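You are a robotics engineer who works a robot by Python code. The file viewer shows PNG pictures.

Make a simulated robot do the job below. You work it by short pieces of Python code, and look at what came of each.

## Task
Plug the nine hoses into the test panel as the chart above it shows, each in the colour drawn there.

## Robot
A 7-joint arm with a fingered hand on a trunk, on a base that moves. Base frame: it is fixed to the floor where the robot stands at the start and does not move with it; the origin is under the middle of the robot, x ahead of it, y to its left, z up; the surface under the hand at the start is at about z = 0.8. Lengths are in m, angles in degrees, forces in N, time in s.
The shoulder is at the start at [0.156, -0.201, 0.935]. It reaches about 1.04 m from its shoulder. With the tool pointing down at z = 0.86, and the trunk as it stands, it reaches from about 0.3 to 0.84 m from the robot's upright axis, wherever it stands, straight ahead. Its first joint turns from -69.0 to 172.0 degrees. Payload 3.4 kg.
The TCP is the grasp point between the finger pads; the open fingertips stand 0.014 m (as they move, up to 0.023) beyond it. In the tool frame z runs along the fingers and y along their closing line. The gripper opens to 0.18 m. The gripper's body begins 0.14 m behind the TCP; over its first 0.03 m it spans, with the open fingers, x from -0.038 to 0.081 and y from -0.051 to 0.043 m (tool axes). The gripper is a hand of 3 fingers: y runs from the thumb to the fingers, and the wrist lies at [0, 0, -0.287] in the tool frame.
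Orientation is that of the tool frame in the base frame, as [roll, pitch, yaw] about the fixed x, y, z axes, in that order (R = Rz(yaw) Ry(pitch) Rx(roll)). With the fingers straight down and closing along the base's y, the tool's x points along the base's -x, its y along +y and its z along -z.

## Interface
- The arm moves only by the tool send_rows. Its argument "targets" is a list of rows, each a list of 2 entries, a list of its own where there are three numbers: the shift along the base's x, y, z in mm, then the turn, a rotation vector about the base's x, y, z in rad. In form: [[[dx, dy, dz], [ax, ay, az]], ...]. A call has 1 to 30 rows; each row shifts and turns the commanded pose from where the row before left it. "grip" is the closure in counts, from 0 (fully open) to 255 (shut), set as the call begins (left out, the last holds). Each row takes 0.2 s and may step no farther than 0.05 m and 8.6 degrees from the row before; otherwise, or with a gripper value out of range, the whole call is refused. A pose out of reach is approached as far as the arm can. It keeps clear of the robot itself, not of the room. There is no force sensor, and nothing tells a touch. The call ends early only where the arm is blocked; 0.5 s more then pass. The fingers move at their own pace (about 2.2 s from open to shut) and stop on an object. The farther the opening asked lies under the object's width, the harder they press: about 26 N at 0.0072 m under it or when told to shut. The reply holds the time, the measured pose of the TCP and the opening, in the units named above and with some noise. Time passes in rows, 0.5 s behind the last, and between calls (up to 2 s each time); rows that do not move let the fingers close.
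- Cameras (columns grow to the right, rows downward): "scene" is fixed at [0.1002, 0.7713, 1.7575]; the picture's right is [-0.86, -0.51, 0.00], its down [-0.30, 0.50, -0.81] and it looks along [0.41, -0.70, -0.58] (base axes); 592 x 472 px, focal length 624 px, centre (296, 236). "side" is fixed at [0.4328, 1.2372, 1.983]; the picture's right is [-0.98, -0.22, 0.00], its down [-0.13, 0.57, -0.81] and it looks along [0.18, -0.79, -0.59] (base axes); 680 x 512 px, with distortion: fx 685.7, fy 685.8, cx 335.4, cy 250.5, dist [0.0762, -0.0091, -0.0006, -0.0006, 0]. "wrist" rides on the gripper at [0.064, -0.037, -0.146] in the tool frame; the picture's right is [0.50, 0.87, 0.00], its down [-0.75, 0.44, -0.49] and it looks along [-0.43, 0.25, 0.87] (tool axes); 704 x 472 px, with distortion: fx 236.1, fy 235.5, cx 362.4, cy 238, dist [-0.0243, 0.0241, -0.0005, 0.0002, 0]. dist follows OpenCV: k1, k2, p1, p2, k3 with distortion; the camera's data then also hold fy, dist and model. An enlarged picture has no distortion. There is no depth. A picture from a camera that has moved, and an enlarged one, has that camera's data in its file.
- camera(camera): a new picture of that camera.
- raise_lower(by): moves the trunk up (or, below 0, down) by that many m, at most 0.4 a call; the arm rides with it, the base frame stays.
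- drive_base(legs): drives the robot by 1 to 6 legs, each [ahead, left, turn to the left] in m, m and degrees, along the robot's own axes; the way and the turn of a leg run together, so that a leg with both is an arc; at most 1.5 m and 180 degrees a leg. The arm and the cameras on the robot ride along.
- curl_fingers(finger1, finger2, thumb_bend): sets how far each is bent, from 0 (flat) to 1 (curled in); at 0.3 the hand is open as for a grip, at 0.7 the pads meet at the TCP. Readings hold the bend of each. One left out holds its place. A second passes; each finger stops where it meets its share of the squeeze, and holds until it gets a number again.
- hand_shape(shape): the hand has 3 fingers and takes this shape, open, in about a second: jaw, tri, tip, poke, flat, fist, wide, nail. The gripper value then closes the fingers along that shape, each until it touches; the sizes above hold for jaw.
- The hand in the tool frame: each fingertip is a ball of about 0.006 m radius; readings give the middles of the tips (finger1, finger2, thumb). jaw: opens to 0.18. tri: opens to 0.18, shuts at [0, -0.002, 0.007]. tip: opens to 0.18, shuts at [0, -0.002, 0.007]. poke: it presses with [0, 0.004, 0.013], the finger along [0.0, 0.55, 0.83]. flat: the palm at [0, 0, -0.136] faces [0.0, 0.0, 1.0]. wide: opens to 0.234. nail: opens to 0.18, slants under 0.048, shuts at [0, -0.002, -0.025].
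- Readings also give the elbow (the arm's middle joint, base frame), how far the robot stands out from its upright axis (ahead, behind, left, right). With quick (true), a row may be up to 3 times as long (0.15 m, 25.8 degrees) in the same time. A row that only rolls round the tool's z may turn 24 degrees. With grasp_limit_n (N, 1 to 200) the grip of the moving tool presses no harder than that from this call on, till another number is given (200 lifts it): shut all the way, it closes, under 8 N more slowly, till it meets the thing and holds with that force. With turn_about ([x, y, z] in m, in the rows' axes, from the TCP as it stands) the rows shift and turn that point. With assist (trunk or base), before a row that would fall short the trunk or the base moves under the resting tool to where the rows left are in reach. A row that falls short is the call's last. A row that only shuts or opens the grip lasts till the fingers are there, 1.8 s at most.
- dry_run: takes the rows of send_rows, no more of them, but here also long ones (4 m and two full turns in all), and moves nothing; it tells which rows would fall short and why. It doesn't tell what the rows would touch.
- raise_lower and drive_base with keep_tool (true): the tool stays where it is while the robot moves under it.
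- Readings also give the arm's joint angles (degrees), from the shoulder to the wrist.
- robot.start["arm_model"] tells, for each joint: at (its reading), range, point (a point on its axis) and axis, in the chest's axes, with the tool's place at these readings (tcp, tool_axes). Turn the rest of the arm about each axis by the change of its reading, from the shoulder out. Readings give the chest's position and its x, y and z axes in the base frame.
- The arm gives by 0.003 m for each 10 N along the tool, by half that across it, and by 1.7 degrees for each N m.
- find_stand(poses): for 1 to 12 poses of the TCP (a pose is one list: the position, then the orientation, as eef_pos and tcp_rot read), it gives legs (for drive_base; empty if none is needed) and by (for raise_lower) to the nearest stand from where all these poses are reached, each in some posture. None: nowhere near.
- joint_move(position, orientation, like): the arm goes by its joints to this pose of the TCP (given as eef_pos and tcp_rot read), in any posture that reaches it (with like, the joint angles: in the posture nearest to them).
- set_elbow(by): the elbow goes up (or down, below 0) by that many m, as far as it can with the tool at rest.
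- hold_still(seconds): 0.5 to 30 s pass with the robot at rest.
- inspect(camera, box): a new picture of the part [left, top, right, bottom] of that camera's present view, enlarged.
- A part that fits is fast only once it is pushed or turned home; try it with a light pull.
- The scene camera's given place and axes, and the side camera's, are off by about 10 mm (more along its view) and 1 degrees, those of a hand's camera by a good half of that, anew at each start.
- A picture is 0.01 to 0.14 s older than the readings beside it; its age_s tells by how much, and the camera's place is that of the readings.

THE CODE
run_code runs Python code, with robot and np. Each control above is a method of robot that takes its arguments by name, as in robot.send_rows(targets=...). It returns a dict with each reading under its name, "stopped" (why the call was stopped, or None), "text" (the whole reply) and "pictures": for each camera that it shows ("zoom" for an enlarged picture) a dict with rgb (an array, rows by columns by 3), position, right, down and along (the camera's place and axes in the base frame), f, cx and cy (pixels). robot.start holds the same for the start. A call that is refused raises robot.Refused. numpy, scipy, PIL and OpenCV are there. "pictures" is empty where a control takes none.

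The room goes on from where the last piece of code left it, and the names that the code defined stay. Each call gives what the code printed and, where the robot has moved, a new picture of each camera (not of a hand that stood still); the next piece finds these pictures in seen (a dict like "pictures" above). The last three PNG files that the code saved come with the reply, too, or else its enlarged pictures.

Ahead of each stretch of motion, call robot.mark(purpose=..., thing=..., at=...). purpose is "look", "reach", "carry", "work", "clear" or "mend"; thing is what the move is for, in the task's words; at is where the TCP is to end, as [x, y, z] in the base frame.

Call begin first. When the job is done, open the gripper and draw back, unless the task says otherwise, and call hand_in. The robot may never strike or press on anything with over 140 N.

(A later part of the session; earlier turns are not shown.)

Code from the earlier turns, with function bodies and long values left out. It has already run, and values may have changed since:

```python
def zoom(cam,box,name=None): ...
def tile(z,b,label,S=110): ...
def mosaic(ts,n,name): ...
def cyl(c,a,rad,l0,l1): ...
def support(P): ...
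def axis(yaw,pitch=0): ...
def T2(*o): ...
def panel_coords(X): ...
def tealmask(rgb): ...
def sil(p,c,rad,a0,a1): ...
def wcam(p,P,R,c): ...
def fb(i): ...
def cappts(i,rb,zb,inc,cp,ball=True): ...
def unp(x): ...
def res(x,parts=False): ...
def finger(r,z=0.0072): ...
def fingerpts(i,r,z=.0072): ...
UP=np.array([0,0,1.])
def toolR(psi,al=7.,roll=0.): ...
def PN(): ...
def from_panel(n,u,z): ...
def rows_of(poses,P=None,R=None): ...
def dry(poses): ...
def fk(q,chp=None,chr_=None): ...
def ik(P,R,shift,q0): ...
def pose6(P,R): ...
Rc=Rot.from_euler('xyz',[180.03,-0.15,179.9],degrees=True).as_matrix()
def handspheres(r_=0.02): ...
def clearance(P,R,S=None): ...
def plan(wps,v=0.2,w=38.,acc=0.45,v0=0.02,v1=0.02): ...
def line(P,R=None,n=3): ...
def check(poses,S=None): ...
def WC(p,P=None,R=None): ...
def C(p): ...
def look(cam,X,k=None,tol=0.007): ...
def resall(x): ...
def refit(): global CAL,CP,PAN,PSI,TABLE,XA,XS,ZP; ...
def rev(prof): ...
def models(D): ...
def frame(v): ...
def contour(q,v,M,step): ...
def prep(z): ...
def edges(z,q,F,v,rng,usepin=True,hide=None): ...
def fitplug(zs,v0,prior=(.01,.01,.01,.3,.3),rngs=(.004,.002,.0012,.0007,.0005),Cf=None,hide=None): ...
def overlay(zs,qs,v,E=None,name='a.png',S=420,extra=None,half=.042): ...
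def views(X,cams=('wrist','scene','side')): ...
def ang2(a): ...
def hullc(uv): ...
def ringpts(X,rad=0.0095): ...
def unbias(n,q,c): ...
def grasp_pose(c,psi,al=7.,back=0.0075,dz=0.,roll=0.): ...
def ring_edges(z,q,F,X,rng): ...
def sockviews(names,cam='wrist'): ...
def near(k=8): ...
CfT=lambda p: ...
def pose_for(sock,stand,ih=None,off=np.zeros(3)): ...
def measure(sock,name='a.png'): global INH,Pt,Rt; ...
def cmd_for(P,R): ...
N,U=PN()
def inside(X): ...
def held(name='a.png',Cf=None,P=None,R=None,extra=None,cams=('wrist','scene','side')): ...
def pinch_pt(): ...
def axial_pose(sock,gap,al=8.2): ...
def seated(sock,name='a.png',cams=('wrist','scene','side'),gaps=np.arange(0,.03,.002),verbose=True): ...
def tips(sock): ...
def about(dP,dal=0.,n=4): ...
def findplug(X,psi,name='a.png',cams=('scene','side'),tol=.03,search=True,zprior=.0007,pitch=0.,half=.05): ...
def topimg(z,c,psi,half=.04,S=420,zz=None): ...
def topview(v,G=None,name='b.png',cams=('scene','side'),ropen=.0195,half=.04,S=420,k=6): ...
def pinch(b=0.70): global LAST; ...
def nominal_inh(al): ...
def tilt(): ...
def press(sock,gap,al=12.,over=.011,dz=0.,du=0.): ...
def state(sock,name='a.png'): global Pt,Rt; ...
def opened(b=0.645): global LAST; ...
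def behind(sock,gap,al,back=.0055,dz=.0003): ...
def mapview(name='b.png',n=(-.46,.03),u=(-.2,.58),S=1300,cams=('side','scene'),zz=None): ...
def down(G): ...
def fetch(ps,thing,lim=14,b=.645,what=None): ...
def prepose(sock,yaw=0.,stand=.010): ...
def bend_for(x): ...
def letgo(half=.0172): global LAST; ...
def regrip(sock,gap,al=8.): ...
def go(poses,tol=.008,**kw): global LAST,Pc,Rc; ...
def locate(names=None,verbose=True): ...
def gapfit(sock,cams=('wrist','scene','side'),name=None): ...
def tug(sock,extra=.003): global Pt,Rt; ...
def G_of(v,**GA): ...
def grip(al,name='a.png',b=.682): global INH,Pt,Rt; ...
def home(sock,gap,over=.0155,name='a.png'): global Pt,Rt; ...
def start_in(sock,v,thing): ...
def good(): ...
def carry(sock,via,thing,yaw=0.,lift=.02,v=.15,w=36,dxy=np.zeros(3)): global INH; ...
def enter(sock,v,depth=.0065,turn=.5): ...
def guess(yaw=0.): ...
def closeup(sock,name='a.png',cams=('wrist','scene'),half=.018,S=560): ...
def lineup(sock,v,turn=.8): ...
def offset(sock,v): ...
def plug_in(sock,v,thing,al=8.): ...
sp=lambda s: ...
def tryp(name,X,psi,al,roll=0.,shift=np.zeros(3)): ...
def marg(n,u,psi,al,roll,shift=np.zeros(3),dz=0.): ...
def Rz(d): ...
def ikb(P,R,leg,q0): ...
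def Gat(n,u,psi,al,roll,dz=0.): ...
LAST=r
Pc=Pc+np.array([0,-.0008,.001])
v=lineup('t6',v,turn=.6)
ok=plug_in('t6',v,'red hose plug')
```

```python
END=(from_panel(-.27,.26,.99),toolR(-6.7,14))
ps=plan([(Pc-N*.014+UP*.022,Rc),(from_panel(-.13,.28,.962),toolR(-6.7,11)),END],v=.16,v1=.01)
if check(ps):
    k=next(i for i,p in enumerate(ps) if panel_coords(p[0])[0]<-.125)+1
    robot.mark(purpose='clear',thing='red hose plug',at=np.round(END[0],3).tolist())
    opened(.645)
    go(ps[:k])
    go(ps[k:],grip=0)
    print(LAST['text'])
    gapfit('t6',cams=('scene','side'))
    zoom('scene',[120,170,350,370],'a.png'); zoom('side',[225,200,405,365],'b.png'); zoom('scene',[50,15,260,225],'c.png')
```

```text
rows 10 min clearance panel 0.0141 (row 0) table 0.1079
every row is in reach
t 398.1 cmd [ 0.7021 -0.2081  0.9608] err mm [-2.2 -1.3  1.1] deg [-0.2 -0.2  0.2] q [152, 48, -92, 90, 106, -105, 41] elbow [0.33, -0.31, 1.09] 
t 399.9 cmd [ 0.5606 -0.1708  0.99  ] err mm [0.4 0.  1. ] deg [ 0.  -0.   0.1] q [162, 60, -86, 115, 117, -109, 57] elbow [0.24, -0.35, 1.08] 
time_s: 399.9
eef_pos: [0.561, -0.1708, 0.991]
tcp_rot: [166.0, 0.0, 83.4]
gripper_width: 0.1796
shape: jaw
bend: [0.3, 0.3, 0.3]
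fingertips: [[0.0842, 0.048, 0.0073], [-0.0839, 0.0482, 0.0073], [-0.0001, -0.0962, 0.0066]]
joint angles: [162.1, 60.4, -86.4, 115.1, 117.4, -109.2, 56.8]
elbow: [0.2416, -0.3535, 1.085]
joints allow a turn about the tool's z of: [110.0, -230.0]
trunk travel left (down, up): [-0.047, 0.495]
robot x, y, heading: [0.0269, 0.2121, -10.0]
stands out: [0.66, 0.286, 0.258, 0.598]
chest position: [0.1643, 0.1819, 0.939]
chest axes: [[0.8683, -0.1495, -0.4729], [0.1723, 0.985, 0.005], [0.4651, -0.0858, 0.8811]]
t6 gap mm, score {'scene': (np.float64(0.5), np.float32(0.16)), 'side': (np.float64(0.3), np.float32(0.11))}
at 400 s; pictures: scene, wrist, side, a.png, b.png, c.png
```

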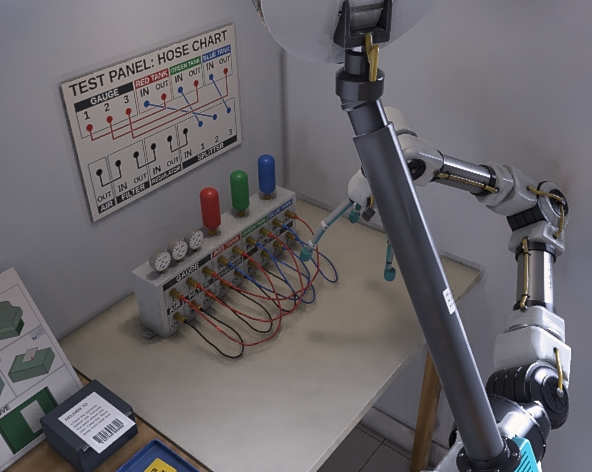

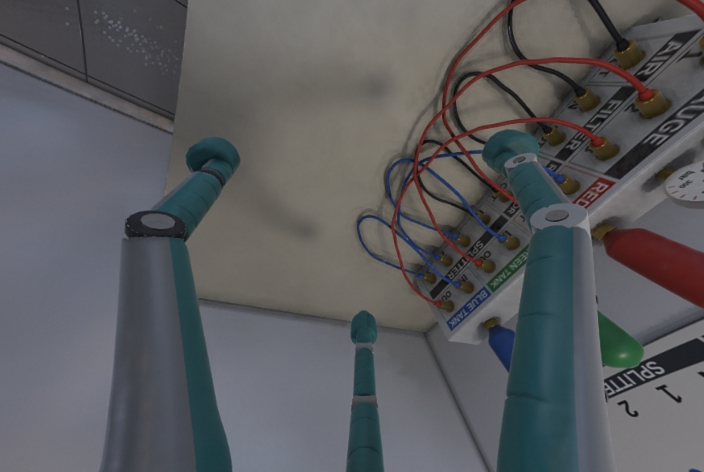

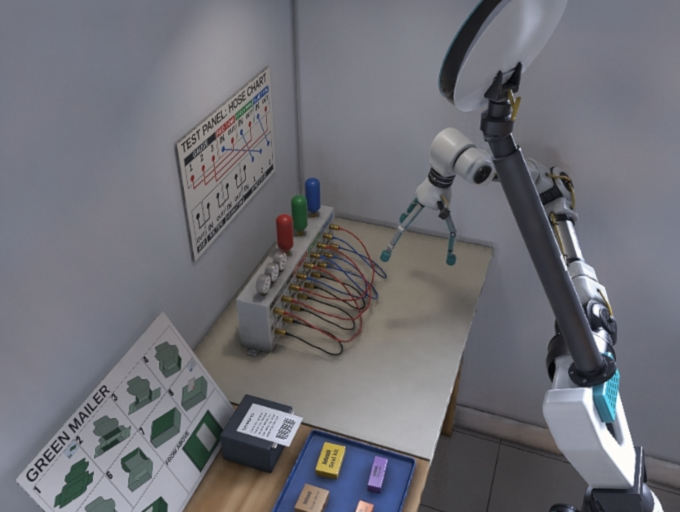

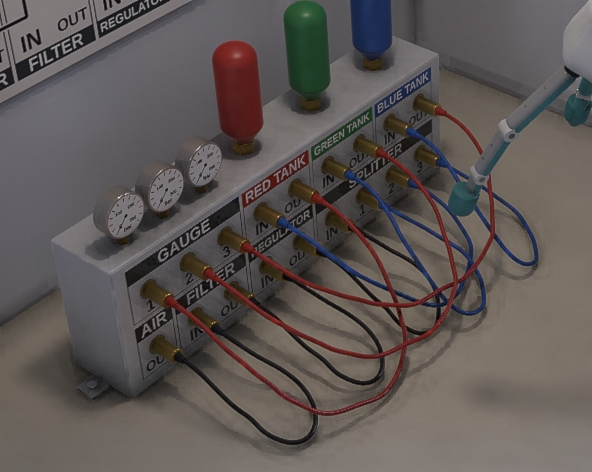

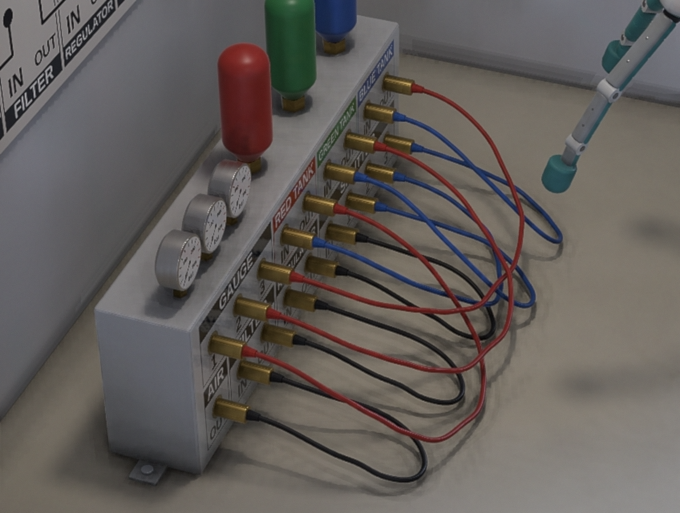

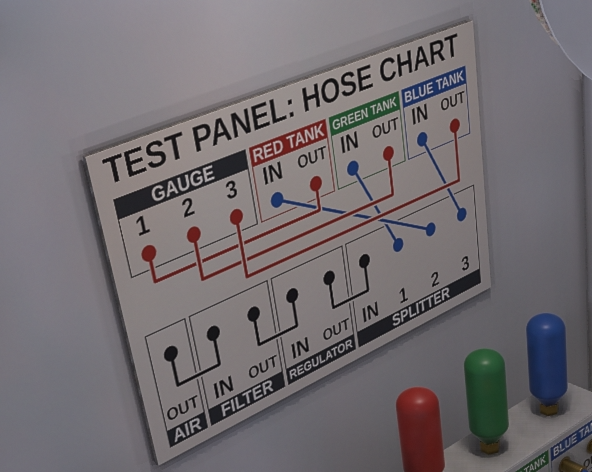

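Request:
hand_in()

```text
Handed in.
```

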